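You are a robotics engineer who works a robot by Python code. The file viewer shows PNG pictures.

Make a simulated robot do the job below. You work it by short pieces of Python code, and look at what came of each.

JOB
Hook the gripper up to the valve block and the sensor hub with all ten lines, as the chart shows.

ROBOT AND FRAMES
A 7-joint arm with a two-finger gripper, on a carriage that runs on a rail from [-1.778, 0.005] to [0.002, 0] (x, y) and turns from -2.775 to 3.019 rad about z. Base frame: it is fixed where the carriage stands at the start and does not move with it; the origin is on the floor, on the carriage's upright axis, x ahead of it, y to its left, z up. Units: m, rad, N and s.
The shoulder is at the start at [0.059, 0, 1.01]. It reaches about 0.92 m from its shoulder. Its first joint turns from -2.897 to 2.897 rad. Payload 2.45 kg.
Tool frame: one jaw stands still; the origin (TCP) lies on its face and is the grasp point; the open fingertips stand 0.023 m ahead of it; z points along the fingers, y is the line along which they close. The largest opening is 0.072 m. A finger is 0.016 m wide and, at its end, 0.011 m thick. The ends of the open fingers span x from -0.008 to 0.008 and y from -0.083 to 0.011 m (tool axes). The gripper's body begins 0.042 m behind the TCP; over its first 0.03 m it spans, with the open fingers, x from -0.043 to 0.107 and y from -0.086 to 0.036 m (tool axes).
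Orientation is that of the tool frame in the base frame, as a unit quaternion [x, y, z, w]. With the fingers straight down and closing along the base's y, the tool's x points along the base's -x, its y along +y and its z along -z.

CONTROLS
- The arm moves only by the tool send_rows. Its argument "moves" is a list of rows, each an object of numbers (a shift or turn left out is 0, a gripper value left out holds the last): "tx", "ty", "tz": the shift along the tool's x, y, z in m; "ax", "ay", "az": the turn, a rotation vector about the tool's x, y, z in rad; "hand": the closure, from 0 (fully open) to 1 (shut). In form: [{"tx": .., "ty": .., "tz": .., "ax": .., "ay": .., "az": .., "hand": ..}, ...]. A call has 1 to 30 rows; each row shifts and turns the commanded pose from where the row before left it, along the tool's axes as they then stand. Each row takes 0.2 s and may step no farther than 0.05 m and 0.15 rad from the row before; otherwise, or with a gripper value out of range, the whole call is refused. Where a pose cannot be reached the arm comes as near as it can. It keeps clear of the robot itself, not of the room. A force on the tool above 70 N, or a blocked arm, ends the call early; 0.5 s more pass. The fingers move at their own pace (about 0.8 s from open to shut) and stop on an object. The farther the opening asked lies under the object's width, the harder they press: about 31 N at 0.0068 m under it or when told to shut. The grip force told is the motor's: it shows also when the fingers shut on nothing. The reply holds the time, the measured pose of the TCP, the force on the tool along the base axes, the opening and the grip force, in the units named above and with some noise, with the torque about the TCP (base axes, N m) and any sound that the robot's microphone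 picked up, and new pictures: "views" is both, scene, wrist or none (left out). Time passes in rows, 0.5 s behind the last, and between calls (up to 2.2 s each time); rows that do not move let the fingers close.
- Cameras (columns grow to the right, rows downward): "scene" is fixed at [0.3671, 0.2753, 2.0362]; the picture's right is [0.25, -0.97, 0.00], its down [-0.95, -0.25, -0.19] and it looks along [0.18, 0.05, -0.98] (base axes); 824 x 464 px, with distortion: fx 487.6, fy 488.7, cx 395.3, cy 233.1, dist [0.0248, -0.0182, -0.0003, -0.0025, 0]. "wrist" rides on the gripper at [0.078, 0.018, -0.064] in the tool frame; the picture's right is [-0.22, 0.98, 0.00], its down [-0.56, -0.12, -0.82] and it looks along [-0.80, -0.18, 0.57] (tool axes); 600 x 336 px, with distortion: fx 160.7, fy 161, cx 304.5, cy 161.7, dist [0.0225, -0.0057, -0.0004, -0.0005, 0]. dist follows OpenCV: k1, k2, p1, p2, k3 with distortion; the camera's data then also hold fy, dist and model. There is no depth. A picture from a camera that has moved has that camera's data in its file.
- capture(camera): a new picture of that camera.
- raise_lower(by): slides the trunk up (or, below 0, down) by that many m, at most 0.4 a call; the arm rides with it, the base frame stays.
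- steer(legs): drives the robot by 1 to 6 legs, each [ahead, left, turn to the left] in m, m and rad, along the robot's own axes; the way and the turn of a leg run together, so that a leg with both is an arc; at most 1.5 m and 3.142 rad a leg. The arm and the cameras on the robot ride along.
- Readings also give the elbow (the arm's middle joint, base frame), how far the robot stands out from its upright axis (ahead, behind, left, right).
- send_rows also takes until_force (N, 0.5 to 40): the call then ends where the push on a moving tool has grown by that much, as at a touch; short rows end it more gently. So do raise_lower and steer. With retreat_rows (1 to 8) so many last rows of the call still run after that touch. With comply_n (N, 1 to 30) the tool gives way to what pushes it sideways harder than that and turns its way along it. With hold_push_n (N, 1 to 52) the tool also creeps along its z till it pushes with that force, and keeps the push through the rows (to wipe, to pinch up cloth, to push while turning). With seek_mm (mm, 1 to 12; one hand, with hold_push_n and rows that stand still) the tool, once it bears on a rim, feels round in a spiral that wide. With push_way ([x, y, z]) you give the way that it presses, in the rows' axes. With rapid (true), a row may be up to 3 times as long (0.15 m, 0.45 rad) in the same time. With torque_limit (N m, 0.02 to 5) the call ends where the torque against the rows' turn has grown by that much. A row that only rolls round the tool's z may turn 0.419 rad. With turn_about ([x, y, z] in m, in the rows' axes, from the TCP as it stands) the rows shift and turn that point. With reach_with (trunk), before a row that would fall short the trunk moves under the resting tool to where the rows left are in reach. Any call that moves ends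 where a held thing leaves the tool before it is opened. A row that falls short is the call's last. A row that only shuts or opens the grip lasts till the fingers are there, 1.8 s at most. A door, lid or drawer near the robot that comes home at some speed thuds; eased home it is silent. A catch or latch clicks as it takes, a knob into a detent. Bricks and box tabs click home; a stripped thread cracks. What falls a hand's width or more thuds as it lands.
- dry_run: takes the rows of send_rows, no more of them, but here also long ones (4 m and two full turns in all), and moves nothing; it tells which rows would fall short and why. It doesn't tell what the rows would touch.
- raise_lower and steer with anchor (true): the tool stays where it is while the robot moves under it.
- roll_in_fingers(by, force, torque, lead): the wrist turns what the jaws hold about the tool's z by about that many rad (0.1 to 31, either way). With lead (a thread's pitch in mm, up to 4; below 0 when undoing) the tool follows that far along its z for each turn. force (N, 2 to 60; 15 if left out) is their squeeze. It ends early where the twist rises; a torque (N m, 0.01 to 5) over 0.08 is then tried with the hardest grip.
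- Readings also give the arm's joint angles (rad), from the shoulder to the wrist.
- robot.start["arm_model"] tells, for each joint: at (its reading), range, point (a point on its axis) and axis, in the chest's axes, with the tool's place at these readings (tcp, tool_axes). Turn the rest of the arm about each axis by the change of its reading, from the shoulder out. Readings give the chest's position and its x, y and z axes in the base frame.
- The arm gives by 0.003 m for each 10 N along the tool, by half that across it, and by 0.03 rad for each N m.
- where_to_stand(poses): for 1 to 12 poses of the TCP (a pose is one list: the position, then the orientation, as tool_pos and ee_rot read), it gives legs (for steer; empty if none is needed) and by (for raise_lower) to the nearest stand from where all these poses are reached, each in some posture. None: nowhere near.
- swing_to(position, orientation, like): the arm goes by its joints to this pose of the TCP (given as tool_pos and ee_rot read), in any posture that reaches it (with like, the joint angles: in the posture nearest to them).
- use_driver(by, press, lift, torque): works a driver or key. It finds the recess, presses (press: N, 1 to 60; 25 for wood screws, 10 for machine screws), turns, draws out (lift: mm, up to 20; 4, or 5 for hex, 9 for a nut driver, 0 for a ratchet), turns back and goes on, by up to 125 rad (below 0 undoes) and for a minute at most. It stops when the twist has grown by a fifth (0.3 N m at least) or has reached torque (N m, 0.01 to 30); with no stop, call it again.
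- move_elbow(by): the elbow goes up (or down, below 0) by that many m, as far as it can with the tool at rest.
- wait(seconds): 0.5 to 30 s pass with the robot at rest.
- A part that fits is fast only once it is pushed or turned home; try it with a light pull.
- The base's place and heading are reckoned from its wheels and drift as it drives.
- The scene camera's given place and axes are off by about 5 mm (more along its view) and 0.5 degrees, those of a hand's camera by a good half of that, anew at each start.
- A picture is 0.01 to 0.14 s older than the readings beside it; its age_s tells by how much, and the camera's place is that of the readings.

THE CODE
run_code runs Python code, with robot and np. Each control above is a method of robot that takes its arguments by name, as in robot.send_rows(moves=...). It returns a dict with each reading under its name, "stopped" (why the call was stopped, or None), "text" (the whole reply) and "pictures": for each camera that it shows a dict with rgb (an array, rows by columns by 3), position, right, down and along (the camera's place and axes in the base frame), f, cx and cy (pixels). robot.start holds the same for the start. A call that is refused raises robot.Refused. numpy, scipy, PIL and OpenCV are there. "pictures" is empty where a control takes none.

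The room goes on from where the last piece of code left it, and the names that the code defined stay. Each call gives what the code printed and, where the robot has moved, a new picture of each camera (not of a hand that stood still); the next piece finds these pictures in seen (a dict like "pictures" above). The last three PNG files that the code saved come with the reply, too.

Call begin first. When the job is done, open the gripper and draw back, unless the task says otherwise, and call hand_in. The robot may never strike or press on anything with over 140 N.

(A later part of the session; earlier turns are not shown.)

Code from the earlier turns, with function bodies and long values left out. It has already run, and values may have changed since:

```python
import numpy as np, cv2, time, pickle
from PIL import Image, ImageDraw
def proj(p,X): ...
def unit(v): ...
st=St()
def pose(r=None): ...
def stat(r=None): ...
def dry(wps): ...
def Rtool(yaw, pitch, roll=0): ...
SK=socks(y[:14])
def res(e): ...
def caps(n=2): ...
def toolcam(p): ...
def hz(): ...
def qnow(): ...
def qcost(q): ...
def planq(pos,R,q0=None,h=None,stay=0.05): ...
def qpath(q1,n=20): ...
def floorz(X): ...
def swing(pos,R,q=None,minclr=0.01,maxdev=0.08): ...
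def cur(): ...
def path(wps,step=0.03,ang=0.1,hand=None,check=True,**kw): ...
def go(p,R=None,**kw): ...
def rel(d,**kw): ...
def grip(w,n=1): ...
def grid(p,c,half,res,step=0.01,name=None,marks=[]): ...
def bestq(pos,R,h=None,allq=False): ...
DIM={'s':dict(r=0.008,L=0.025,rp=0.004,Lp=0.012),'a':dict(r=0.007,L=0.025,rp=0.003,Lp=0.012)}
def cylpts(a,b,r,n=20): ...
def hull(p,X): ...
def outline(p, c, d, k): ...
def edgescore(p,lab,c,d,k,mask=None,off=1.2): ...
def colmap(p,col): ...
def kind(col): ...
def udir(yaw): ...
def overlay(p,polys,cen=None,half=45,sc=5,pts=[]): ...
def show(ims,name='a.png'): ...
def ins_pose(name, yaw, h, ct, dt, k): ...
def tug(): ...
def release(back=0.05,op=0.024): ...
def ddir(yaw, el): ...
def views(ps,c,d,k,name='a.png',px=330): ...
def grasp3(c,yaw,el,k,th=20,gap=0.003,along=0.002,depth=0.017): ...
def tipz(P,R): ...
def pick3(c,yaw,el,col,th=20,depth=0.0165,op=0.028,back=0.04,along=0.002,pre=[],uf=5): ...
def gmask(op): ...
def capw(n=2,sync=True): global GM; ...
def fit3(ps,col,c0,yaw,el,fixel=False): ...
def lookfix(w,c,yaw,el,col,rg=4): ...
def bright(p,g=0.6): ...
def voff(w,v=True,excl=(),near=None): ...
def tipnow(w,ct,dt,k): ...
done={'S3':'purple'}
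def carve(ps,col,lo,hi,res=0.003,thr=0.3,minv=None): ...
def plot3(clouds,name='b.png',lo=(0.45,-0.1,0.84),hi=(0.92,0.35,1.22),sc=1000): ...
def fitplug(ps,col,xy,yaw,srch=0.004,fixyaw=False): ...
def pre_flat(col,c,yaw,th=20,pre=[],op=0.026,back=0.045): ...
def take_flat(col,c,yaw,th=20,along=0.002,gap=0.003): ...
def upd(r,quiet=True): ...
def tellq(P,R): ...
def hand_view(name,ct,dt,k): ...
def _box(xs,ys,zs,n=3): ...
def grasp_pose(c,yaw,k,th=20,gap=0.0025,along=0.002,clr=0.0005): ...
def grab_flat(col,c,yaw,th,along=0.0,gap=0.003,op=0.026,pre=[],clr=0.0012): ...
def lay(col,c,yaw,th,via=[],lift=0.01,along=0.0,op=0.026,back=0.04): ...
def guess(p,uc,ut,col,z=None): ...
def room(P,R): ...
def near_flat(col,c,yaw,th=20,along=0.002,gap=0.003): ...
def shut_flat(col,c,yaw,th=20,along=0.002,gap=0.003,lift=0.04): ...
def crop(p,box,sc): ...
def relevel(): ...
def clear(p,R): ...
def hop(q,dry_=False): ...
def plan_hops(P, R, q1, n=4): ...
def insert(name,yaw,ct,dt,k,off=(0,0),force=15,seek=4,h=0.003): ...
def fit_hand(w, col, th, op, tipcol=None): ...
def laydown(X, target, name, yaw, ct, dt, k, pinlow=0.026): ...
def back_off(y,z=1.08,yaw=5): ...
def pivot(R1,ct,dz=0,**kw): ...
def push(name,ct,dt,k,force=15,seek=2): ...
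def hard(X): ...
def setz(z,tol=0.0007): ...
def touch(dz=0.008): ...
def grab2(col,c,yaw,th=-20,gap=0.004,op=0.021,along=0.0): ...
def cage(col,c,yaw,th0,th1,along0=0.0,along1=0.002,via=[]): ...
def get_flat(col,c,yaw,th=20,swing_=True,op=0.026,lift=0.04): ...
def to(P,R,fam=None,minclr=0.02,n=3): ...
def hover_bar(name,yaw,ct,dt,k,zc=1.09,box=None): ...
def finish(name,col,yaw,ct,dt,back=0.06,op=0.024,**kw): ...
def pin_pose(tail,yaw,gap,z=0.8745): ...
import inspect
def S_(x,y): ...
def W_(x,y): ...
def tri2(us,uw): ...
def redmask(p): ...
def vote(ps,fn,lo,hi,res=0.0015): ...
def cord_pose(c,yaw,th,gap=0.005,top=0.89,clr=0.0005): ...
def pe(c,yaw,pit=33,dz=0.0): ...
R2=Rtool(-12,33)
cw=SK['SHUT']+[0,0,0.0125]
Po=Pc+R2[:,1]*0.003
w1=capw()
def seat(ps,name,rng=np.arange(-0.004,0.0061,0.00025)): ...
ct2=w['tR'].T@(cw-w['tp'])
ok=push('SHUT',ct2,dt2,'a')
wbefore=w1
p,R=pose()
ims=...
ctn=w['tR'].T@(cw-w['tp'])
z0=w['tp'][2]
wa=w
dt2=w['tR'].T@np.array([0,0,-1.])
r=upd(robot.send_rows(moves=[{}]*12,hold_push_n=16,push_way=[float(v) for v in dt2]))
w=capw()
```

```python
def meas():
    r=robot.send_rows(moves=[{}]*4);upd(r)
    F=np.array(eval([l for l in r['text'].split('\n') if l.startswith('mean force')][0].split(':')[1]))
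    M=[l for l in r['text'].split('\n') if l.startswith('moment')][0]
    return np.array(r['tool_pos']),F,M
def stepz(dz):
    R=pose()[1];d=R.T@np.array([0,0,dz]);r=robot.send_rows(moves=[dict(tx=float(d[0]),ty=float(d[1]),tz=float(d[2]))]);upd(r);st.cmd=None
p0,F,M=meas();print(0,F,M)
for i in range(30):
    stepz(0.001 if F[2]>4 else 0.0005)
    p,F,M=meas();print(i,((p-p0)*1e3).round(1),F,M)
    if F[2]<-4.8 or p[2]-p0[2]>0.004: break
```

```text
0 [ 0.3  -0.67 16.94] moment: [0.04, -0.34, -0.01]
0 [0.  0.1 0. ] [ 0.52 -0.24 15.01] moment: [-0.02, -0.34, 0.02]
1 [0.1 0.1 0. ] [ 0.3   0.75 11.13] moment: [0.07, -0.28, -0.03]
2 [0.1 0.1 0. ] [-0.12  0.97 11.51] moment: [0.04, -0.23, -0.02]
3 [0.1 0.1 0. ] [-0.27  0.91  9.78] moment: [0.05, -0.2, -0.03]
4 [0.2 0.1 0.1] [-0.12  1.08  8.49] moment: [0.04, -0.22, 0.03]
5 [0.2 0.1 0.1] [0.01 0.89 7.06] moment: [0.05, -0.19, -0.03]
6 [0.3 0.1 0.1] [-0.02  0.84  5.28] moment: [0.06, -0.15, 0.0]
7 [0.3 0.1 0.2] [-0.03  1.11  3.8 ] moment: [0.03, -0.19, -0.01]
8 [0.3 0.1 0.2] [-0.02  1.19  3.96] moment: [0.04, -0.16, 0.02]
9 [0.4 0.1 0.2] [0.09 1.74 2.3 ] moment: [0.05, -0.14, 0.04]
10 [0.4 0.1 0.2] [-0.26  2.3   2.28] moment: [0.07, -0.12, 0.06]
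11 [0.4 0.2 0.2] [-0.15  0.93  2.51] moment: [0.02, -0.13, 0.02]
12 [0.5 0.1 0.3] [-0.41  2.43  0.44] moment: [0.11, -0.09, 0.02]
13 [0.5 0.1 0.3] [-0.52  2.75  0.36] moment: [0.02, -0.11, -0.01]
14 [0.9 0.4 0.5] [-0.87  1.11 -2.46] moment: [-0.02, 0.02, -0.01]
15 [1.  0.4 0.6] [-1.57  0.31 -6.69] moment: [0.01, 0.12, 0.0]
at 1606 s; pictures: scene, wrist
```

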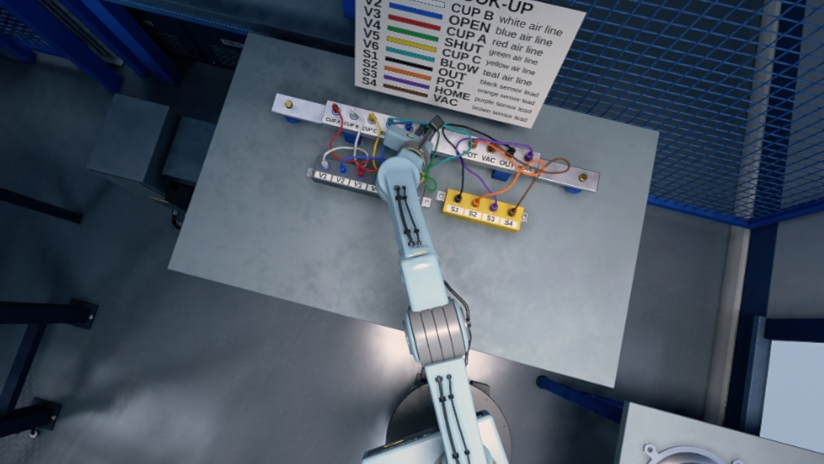

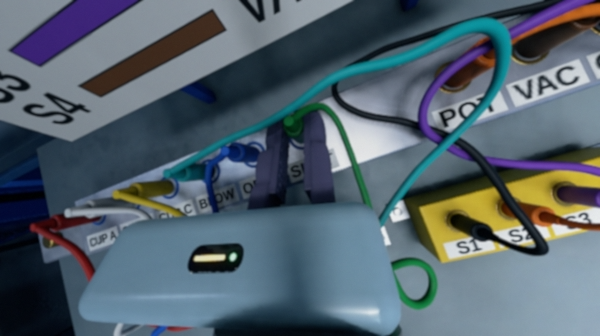

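```python
r=upd(robot.send_rows(moves=[{}]*8,hold_push_n=12,push_way=[float(v) for v in dt2]));st.cmd=None;stat()
for i in range(12):
    p,F,M=meas()
    if F[2]<4: break
    stepz(0.0012)
print(F);capw(1)
release(0.045,0.02);w=capw(3);print(seat([w],'SHUT'),seat([w],'OPEN'))
p,R=cur();path([(p+[-0.02,0.0,0.05],R),((0.70,0.32,1.09),Rtool(-5,10))],step=0.015,until_force=5);stat()
w2=capw(3)
show(views([w],SK['SHUT']+[0,0,0.01225],np.array([0,0,-1.]),'a',None)+[crop(w2,(130,40,500,200),2.6)])
```

```text
t 1607.9 p [0.783  0.3141 0.9767] z [ 0.83  -0.166 -0.533] x [ 0.52  -0.115  0.846] F [-1.9, 0.9, 11.5] M [0.05, -0.17, -0.03] op 0.0124 30.9 q [0.045, 0.993, -0.075, 1.096, -1.415, 0.649, -1.635]
[-1.56  0.31  3.48]
(np.float64(3.25), 0.5) (np.float64(0.0), 0.51)
t 1622.3 p [0.6987 0.318  1.0912] z [ 0.979 -0.095 -0.179] x [ 0.178 -0.02   0.984] F [0.4, -0.9, -0.3] M [0.02, 0.0, 0.04] op 0.0196 0.1 q [-0.216, 0.707, -0.347, 1.578, -2.244, 0.726, -0.798]
at 1622 s; pictures: scene, wrist, a.png
```

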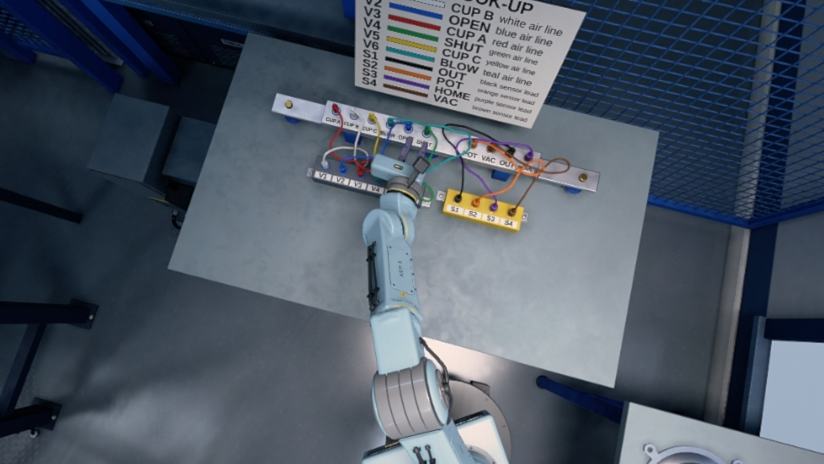

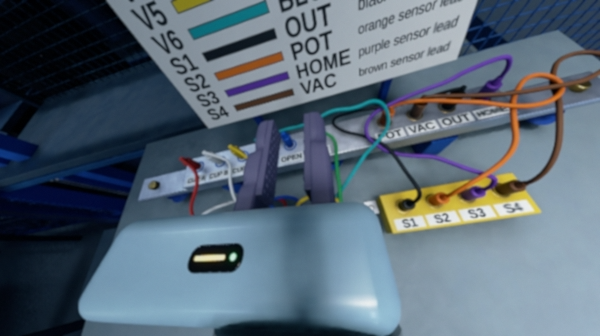

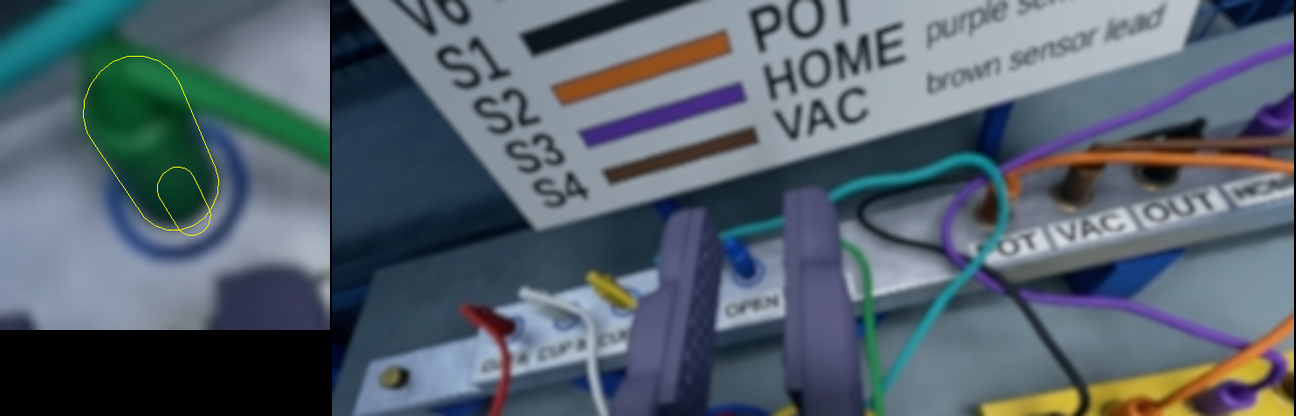

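```python
SV=[]
Rs=Rtool(-5,22)
pts=[(0.70,y,1.075) for y in (0.52,0.45,0.38,0.31,0.24,0.17)]+[(0.70,0.10,1.085),(0.69,0.03,1.085)]
print(dry([(np.array(p_),Rtool(-5 if p_[1]>0.22 else -22,22)) for p_ in pts]))
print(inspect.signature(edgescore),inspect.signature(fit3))
for p_ in pts:
    r=go(p_,Rtool(-5 if p_[1]>0.22 else -22,22),step=0.02,until_force=5)
    if r.get('stopped'): stat();break
    SV.append(capw(3))
stat()
show([crop(SV[i],(120,10,520,170),1.9) for i in (1,3)],'a.png');show([crop(SV[i],(120,10,520,170),1.9) for i in (5,7)],'b.png')
```

```text
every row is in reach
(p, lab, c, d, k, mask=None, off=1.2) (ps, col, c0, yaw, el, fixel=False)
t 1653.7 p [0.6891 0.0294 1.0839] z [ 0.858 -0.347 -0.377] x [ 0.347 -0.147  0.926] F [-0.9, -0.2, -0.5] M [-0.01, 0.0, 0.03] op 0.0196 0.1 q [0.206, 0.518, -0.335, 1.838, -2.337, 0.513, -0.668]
at 1654 s; pictures: scene, wrist, a.png, b.png
```

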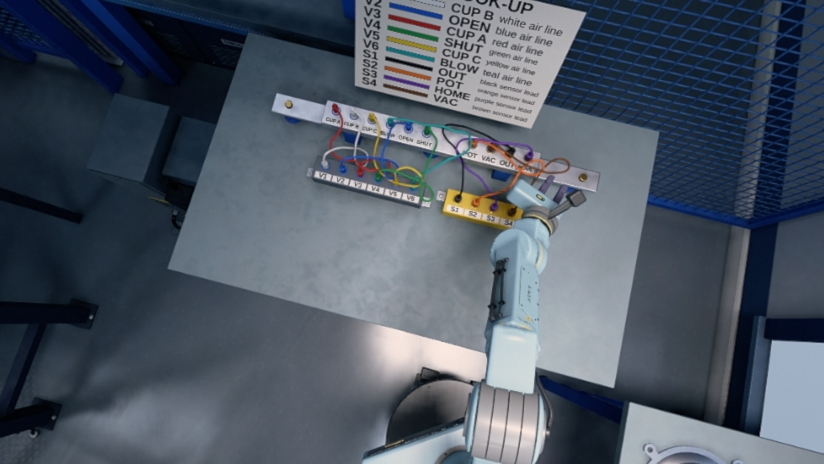

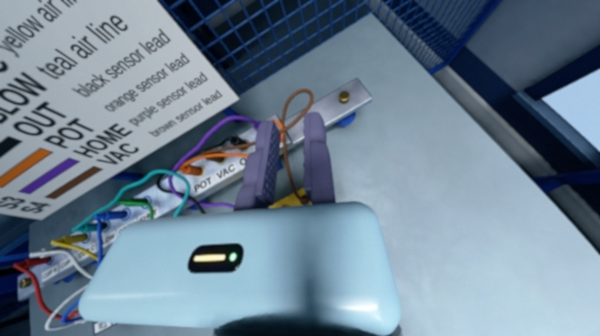

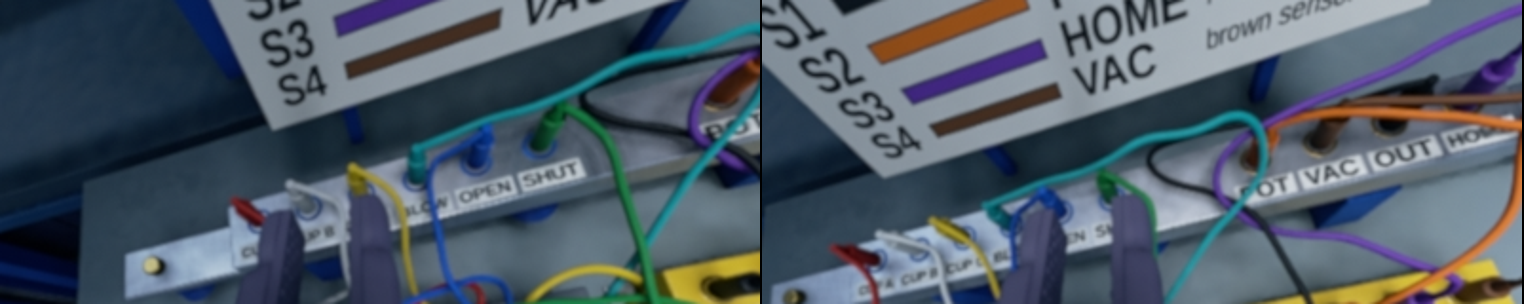

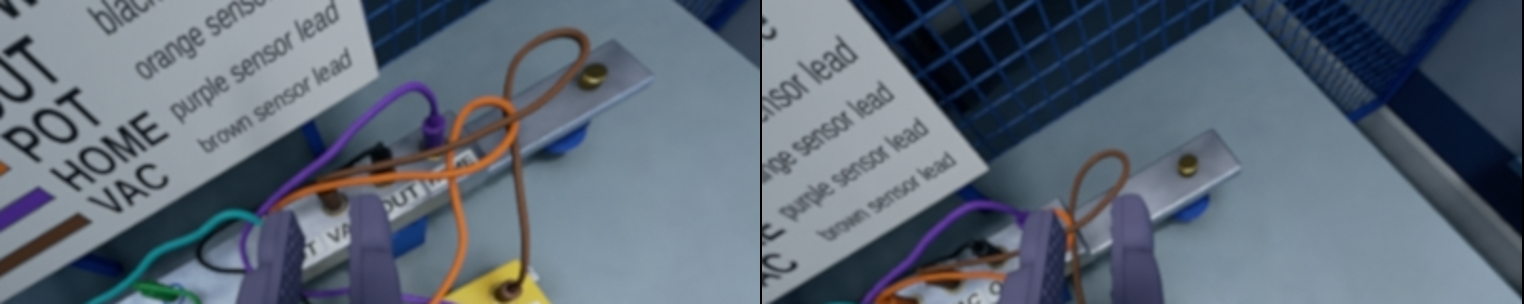

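```python
SV2=[]
pts=[(np.array([0.59,0.06,1.06]),Rtool(-30,15))]+[(np.array([0.585,y,0.945]),Rtool(yw_,6)) for y,yw_ in ((0.08,-32),(0.16,-25),(0.24,-15),(0.32,-8),(0.39,-3),(0.46,0),(0.53,0),(0.59,0))]
print(dry(pts))
for a in pts: print({k:v[0] for k,v in room(*a).items()},end=' ')
assert dry(pts).startswith('every')
for i,a in enumerate(pts):
    r=go(*a,step=0.02,until_force=5)
    if r.get('stopped'): stat();break
    if i: SV2.append(capw(3))
stat()
show([crop(SV2[i],(150,0,530,150),2) for i in (1,3)],'a.png');show([crop(SV2[i],(150,0,530,150),2) for i in (4,6)],'b.png')
```

```text
every row is in reach
{'cam': 0.292, 'body': 0.194, 'wrist': 0.186} {'cam': 0.167, 'body': 0.072, 'wrist': 0.058} {'cam': 0.167, 'body': 0.072, 'wrist': 0.058} {'cam': 0.167, 'body': 0.072, 'wrist': 0.058} {'cam': 0.167, 'body': 0.072, 'wrist': 0.058} {'cam': 0.167, 'body': 0.072, 'wrist': 0.058} {'cam': 0.167, 'body': 0.072, 'wrist': 0.058} {'cam': 0.167, 'body': 0.072, 'wrist': 0.058} {'cam': 0.167, 'body': 0.072, 'wrist': 0.058} t 1687.4 p [0.5861 0.5898 0.9447] z [ 0.994  0.008 -0.107] x [0.107 0.    0.994] F [0.3, 0.8, -0.1] M [0.03, 0.02, -0.01] op 0.0196 0.0 q [-0.482, 1.154, -0.113, 1.11, -2.124, 1.182, -1.138]
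at 1687 s; pictures: scene, wrist, a.png, b.png
```

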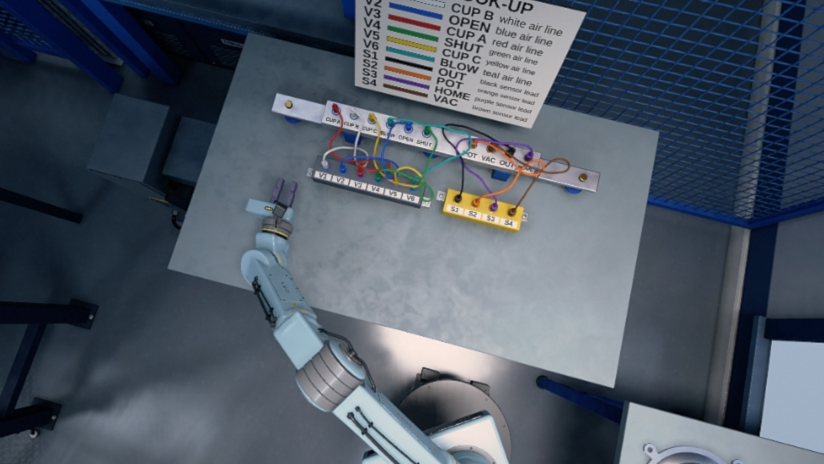

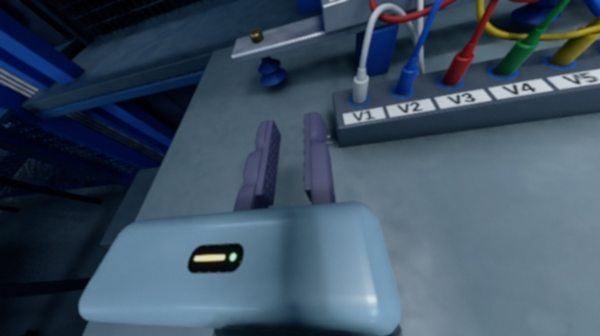

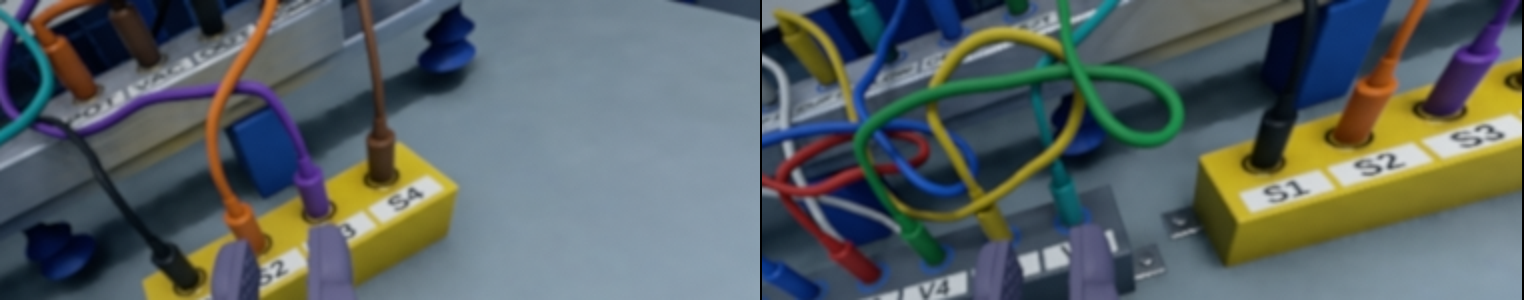

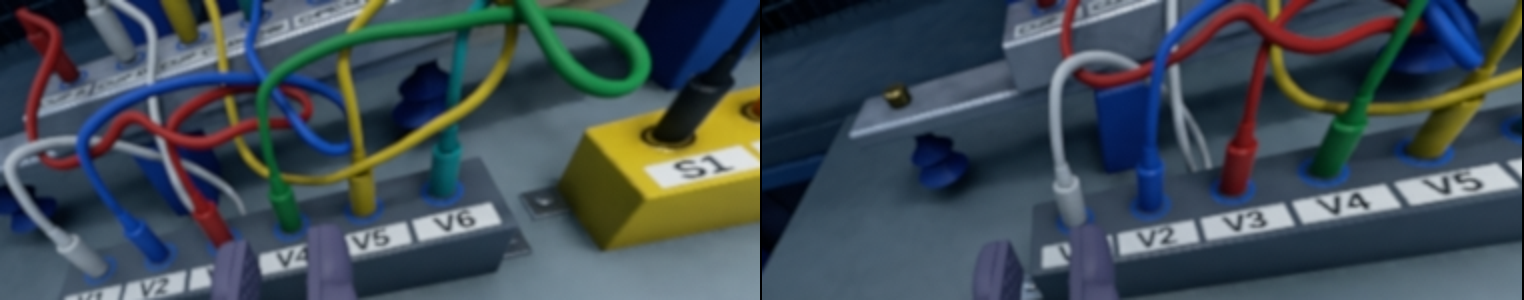

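```python
SV3=[]
pts=[(np.array([0.615,y,1.02]),Rtool(yw_,0)) for y,yw_ in ((0.57,3),(0.50,0),(0.43,-3),(0.36,-6),(0.29,-10),(0.22,-16),(0.15,-24),(0.08,-32))]
print(dry(pts))
assert dry(pts).startswith('every')
go((0.57,0.58,1.02),Rtool(3,3),step=0.02,until_force=5)
for i,a in enumerate(pts):
    r=go(*a,step=0.02,until_force=5)
    if r.get('stopped'): stat();break
    SV3.append(capw(3))
stat()
show([crop(SV3[i],(190,10,490,130),2.5) for i in (1,3)],'a.png');show([crop(SV3[i],(190,10,490,130),2.5) for i in (4,6)],'b.png')
```

```text
every row is in reach
t 1716.2 p [0.6142 0.08   1.0198] z [ 0.848 -0.53  -0.   ] x [-0.  0.  1.] F [0.2, 0.3, 0.5] M [0.01, -0.02, 0.04] op 0.0196 0.1 q [-0.073, 0.7, -0.407, 2.101, -2.55, 1.342, -0.532]
at 1716 s; pictures: scene, wrist, a.png, b.png
```

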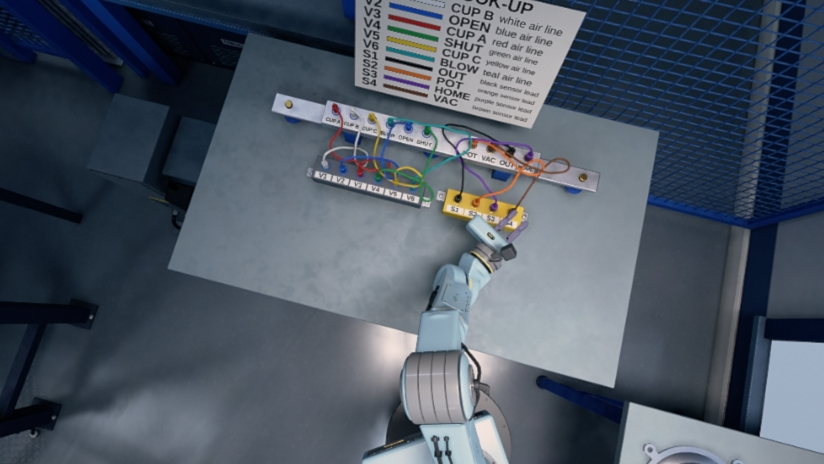

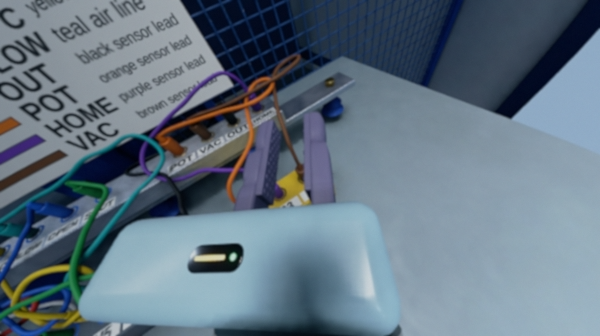

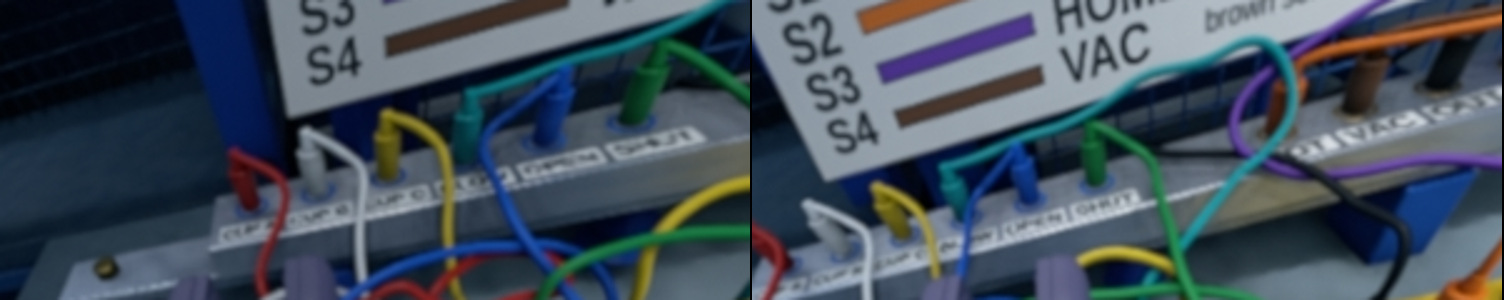

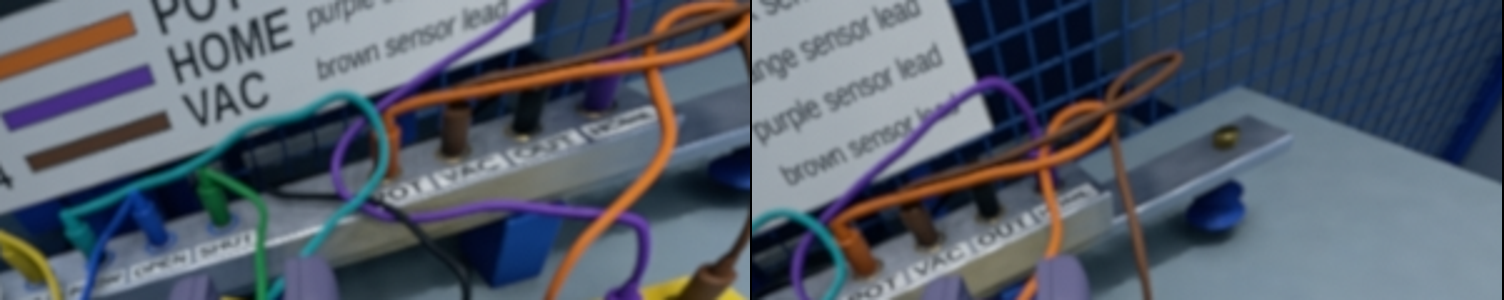

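```python
from scipy.optimize import minimize
ALL=SV+SV2+SV3
LAB={}
def visible(p,X):
    u=proj(p,X);H,W=p['rgb'].shape[:2]
    if not(6<u[0]<W-6 and 6<u[1]<H-6): return False
    m=p.get('mask')
    return True
def fitseat(name):
    col=done[name];k=kind(col);L=DIM[k]['L'];use=[]
    for i,p in enumerate(ALL):
        Xc=SK[name]+[0,0,L/2];dist=np.linalg.norm(Xc-np.array(p['position']))
        if dist>0.30 or (Xc-np.array(p['position']))@np.array(p['along'])<0.45*dist: continue
        if not(visible(p,SK[name]) and visible(p,SK[name]+[0,0,L+0.004])): continue
        if (i,col) not in LAB: LAB[i,col]=colmap(p,col)
        sc=edgescore(p,LAB[i,col],Xc,np.array([0,0,-1.]),k,p.get('mask'))
        use.append((sc,i))
    use=sorted(use,reverse=True)[:6]
    def f(v):
        d=unit(np.array([-v[3]/25,-v[4]/25,-1.]));b=SK[name]+v[:3]/1e3
        return -np.mean([edgescore(ALL[i],LAB[i,col],b-d*L/2,d,k,ALL[i].get('mask')) for _,i in use])+0.002*(v[0]**2+v[1]**2+v[3]**2+v[4]**2)
    rs=[minimize(f,np.array([0,0,z0,0,0.]),method='Nelder-Mead',options=dict(xatol=.05,fatol=1e-4,maxfev=250,initial_simplex=np.array([0,0,z0,0,0.])+np.r_[np.zeros((1,5)),np.eye(5)*0.8])) for z0 in (0,2.5)]
    r=min(rs,key=lambda r:r.fun);return r.x,-r.fun,[i for _,i in use]
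FS={}
for n in ['V1','V2','V3','V4','V5','V6','S1','S2','S3','S4','CUPA','CUPB','CUPC','BLOW','OPEN','SHUT','POT','VAC','OUT','HOME']:
    FS[n]=fitseat(n);v,sc,us=FS[n];print(f'{n:5s}{done[n]:7s}',v.round(1),round(sc,2),us)
```

```text
V1   white   [ 0.1 -0.7  0.8  0.1 -0.5] 0.16 [16, 13, 19, 12, 17, 14]
V2   blue    [ 0.5 -0.7  0.6 -0.6 -0.7] 0.47 [11, 12, 19, 16, 18, 15]
V3   red     [ 0.5 -0.2  0.9 -0.1 -0.8] 0.53 [2, 10, 12, 11, 13, 20]
V4   green   [ 1.  -0.4  0.8 -1.  -0.8] 0.62 [10, 19, 12, 11, 18, 21]
V5   yellow  [ 0.4 -0.4  0.9 -0.2 -0.1] 0.48 [10, 2, 12, 9, 11, 18]
V6   teal    [-0.  -0.6  0.7 -0.4 -0.2] 0.5 [20, 8, 14, 11, 10, 9]
S1   black   [-0.2 -0.6  0.4 -0.9  0.6] 0.54 [20, 9, 8, 19, 3, 12]
S2   orange  [-0.   0.1  0.7 -0.6 -0.4] 0.3 [9, 12, 8, 22, 11, 10]
S3   purple  [ 0.2 -0.   2.  -0.8  1.2] 0.38 [11, 8, 10, 23, 9, 5]
S4   brown   [-0.8 -0.   0.3 -0.7  0.2] 0.21 [8, 9, 23, 21, 10, 22]
CUPA red     [ 0.7 -0.5  3.2 -1.4 -0.4] 0.42 [1, 0, 17, 16]
CUPB white   [-0.4 -0.6 11.1 -1.1 -1. ] 0.11 [16, 17, 18, 0, 1, 2]
CUPC yellow  [ 0.2 -0.6  2.7 -0.1 -0.7] 0.5 [3, 2, 0, 16, 1, 17]
BLOW teal    [ 0.9 -1.2  1.4 -0.5  0.5] 0.37 [3, 1, 2, 0, 19, 17]
OPEN blue    [-0.2 -0.   3.  -0.4 -0.1] 0.43 [3, 4, 2, 1, 0, 18]
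SHUT green   [ 1.1 -0.7  1.7 -0.3 -0.1] 0.54 [5, 1, 18, 19, 4, 2]
POT  orange  [-1.  -0.8  1.5 -1.  -1.5] 0.43 [6, 23, 8, 9, 22, 21]
VAC  brown   [ 0.7  0.1  1.6 -0.6  0.9] 0.32 [7, 21, 22, 8, 4, 23]
OUT  black   [-1.3 -0.1  1.5 -0.5  0.1] 0.4 [6, 7, 23, 5, 4, 22]
HOME purple  [-0.1  0.1 -0.1 -0.7  0.9] 0.33 [6, 5, 7, 4, 23, 22]
at 1716 s; pictures: none, as the robot has not moved
```

```python
def ov(n,i,dz=0.001,px=250):
    k=kind(done[n]);im=views([ALL[i]],SK[n]+[0,0,DIM[k]['L']/2+dz],np.array([0,0,-1.]),k,None,px)[0]
    I=Image.fromarray(im);ImageDraw.Draw(I).text((4,4),f'{n} {i}',fill='white');return np.array(I)
def best(n,idx):
    out=[]
    for i in idx:
        p=ALL[i]
        if visible(p,SK[n]) and visible(p,SK[n]+[0,0,0.04]): out.append(i)
    return out
air=['CUPA','CUPB','CUPC','BLOW','OPEN','SHUT']
rows=[np.hstack([ov(n,i) for n,i in zip(air,ii)]) for ii in ([16,16,17,17,18,19],[17,17,18,18,19,18],[11,11,11,1,2,2])]
Image.fromarray(np.vstack(rows)).save('a.png')
rows=[np.hstack([ov(n,i) for n,i in zip(['POT','VAC','OUT','HOME','S3','V1'],ii)]) for ii in ([22,21,21,20,9,15],[9,22,22,5,10,14])]
Image.fromarray(np.vstack(rows)).save('b.png')
```

```text
at 1716 s; pictures: a.png, b.png
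```

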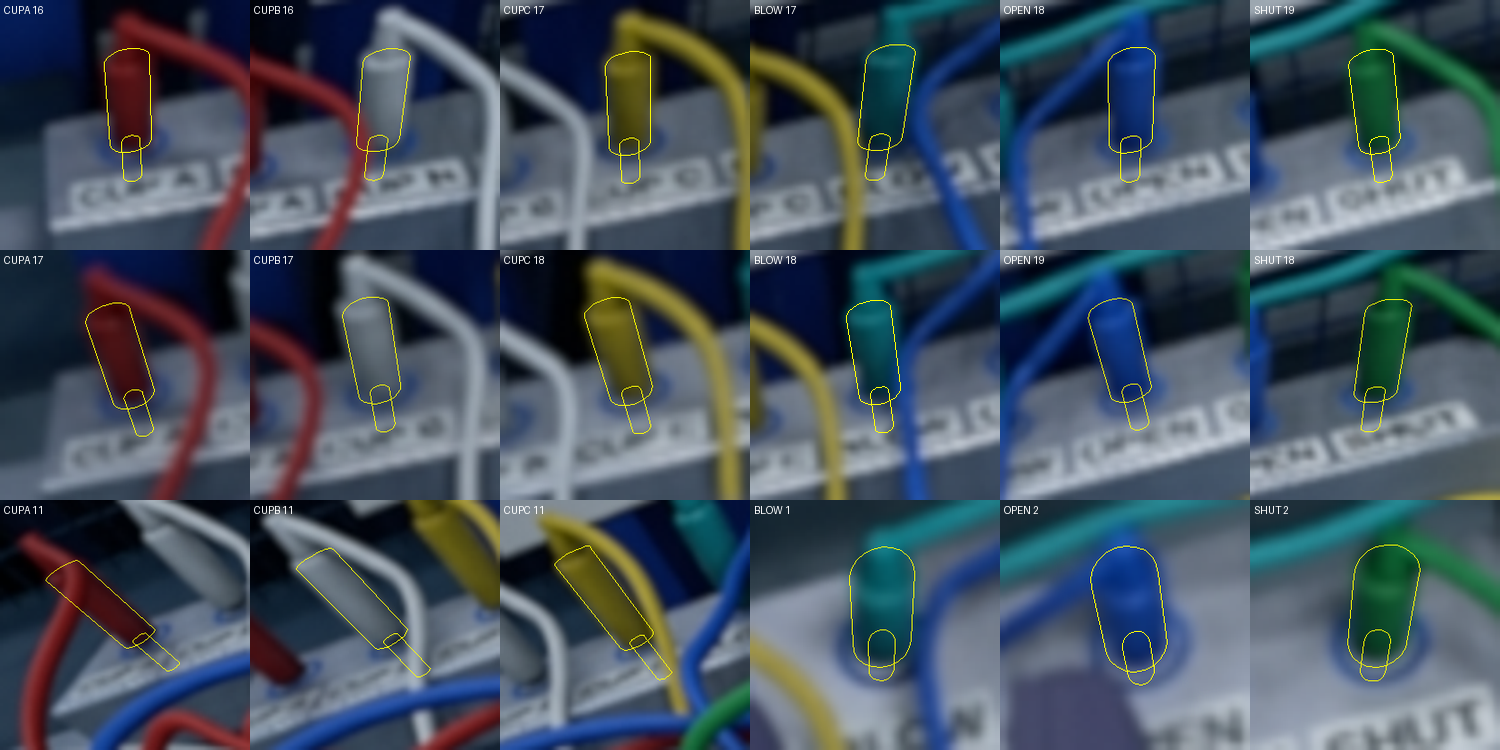

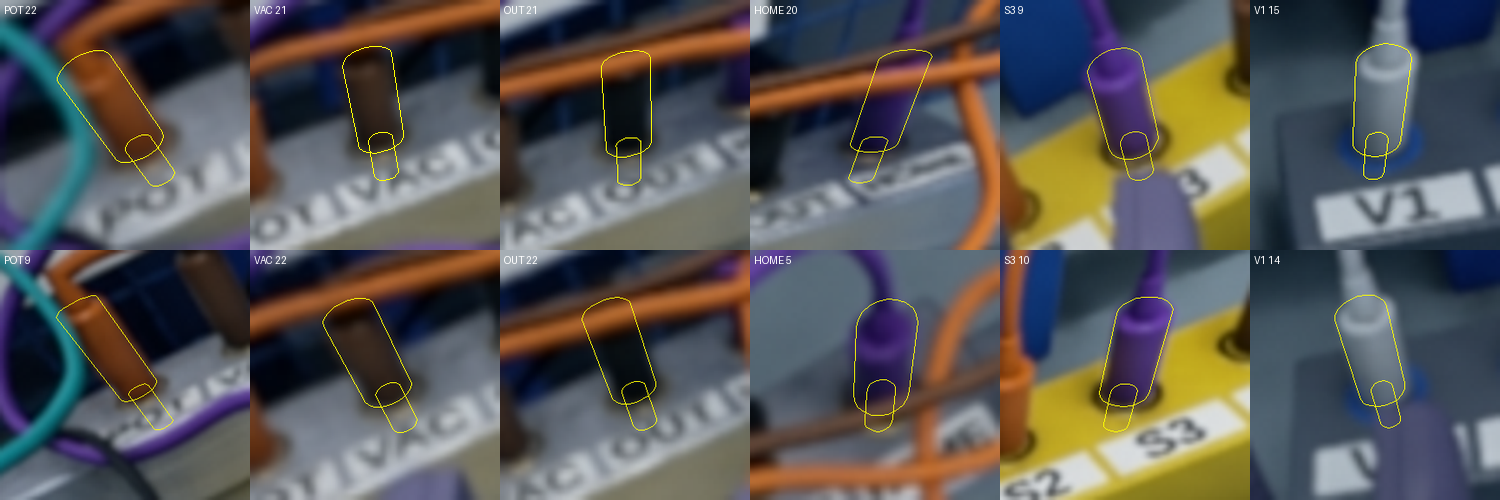

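```python
path([((0.54,0.16,1.06),Rtool(-20,20)),((0.47,0.26,1.10),Rtool(-5,25))],step=0.02,until_force=6)
grip(0.072);upd(robot.wait(seconds=4));stat();s=caps(3);w=capw(3)
show([crop(s,(345,0,595,135),3.2),crop(SV3[3],(170,0,520,110),2.0)],'a.png')
show([crop(s,(295,90,605,245),4.5)],'b.png')
```

```text
t 1731.2 p [0.4731 0.2579 1.1008] z [ 0.903 -0.079 -0.422] x [ 0.42  -0.042  0.907] F [0.0, -0.3, 1.0] M [0.0, -0.01, 0.01] op 0.0716 0.1 q [-0.311, 0.195, -0.152, 2.248, -2.077, 0.867, -0.962]
at 1731 s; pictures: scene, wrist, a.png, b.png
```

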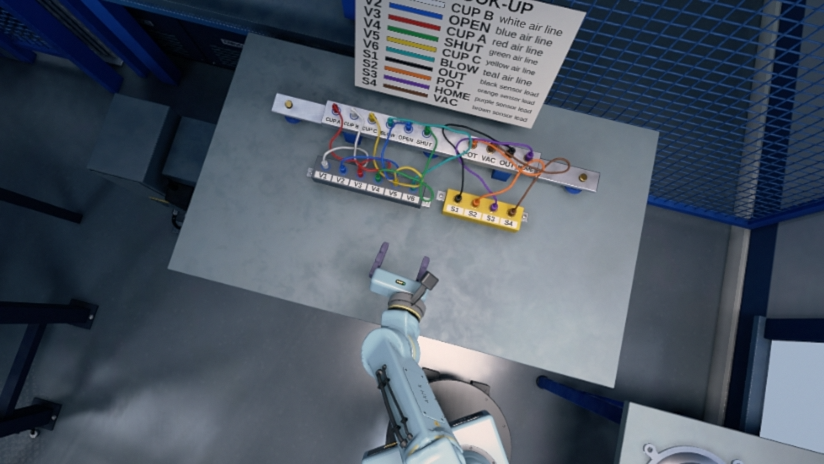

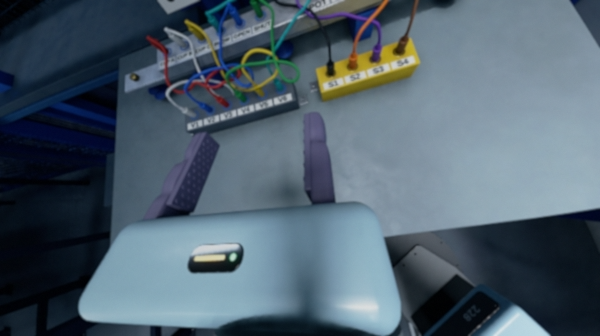

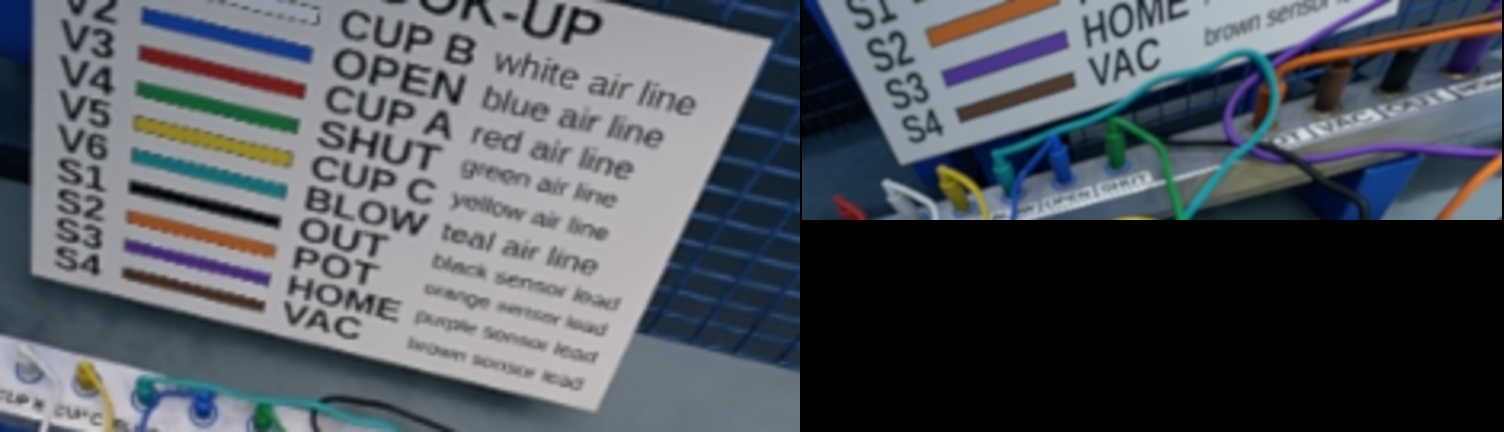

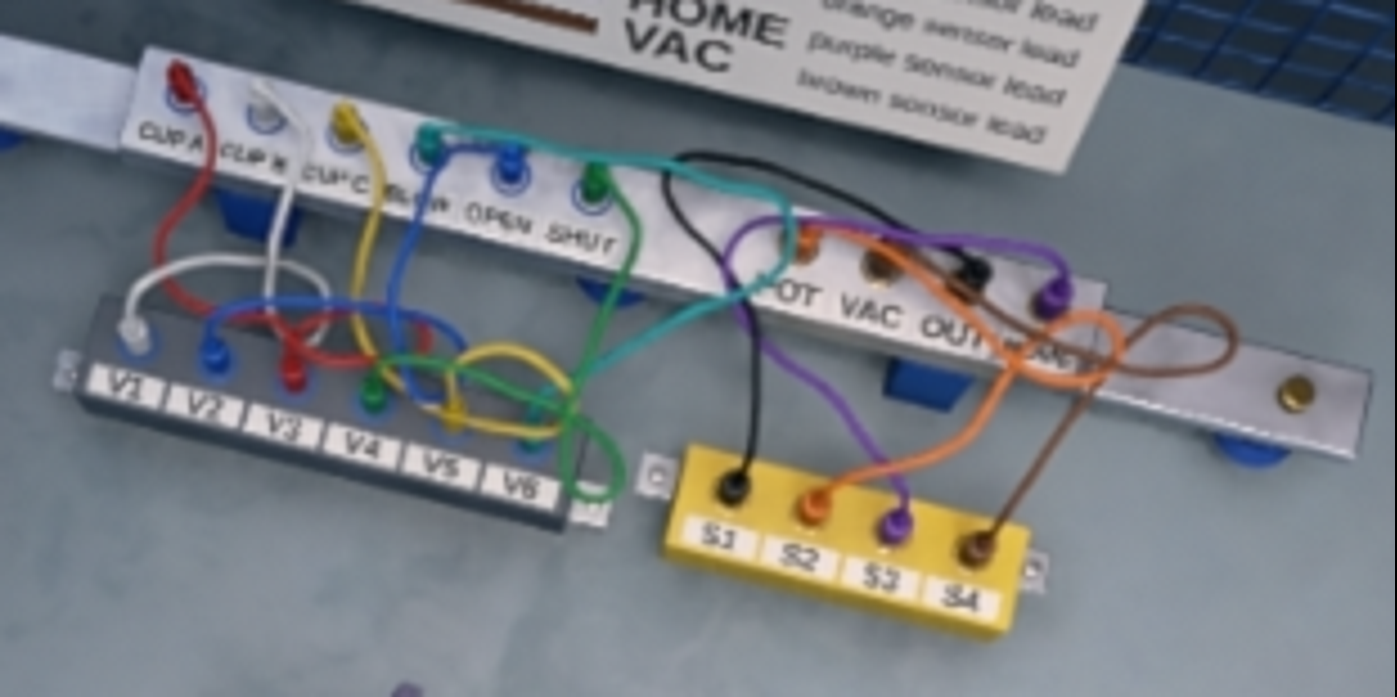

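Request:
hand_in()

```text
Handed in.
```

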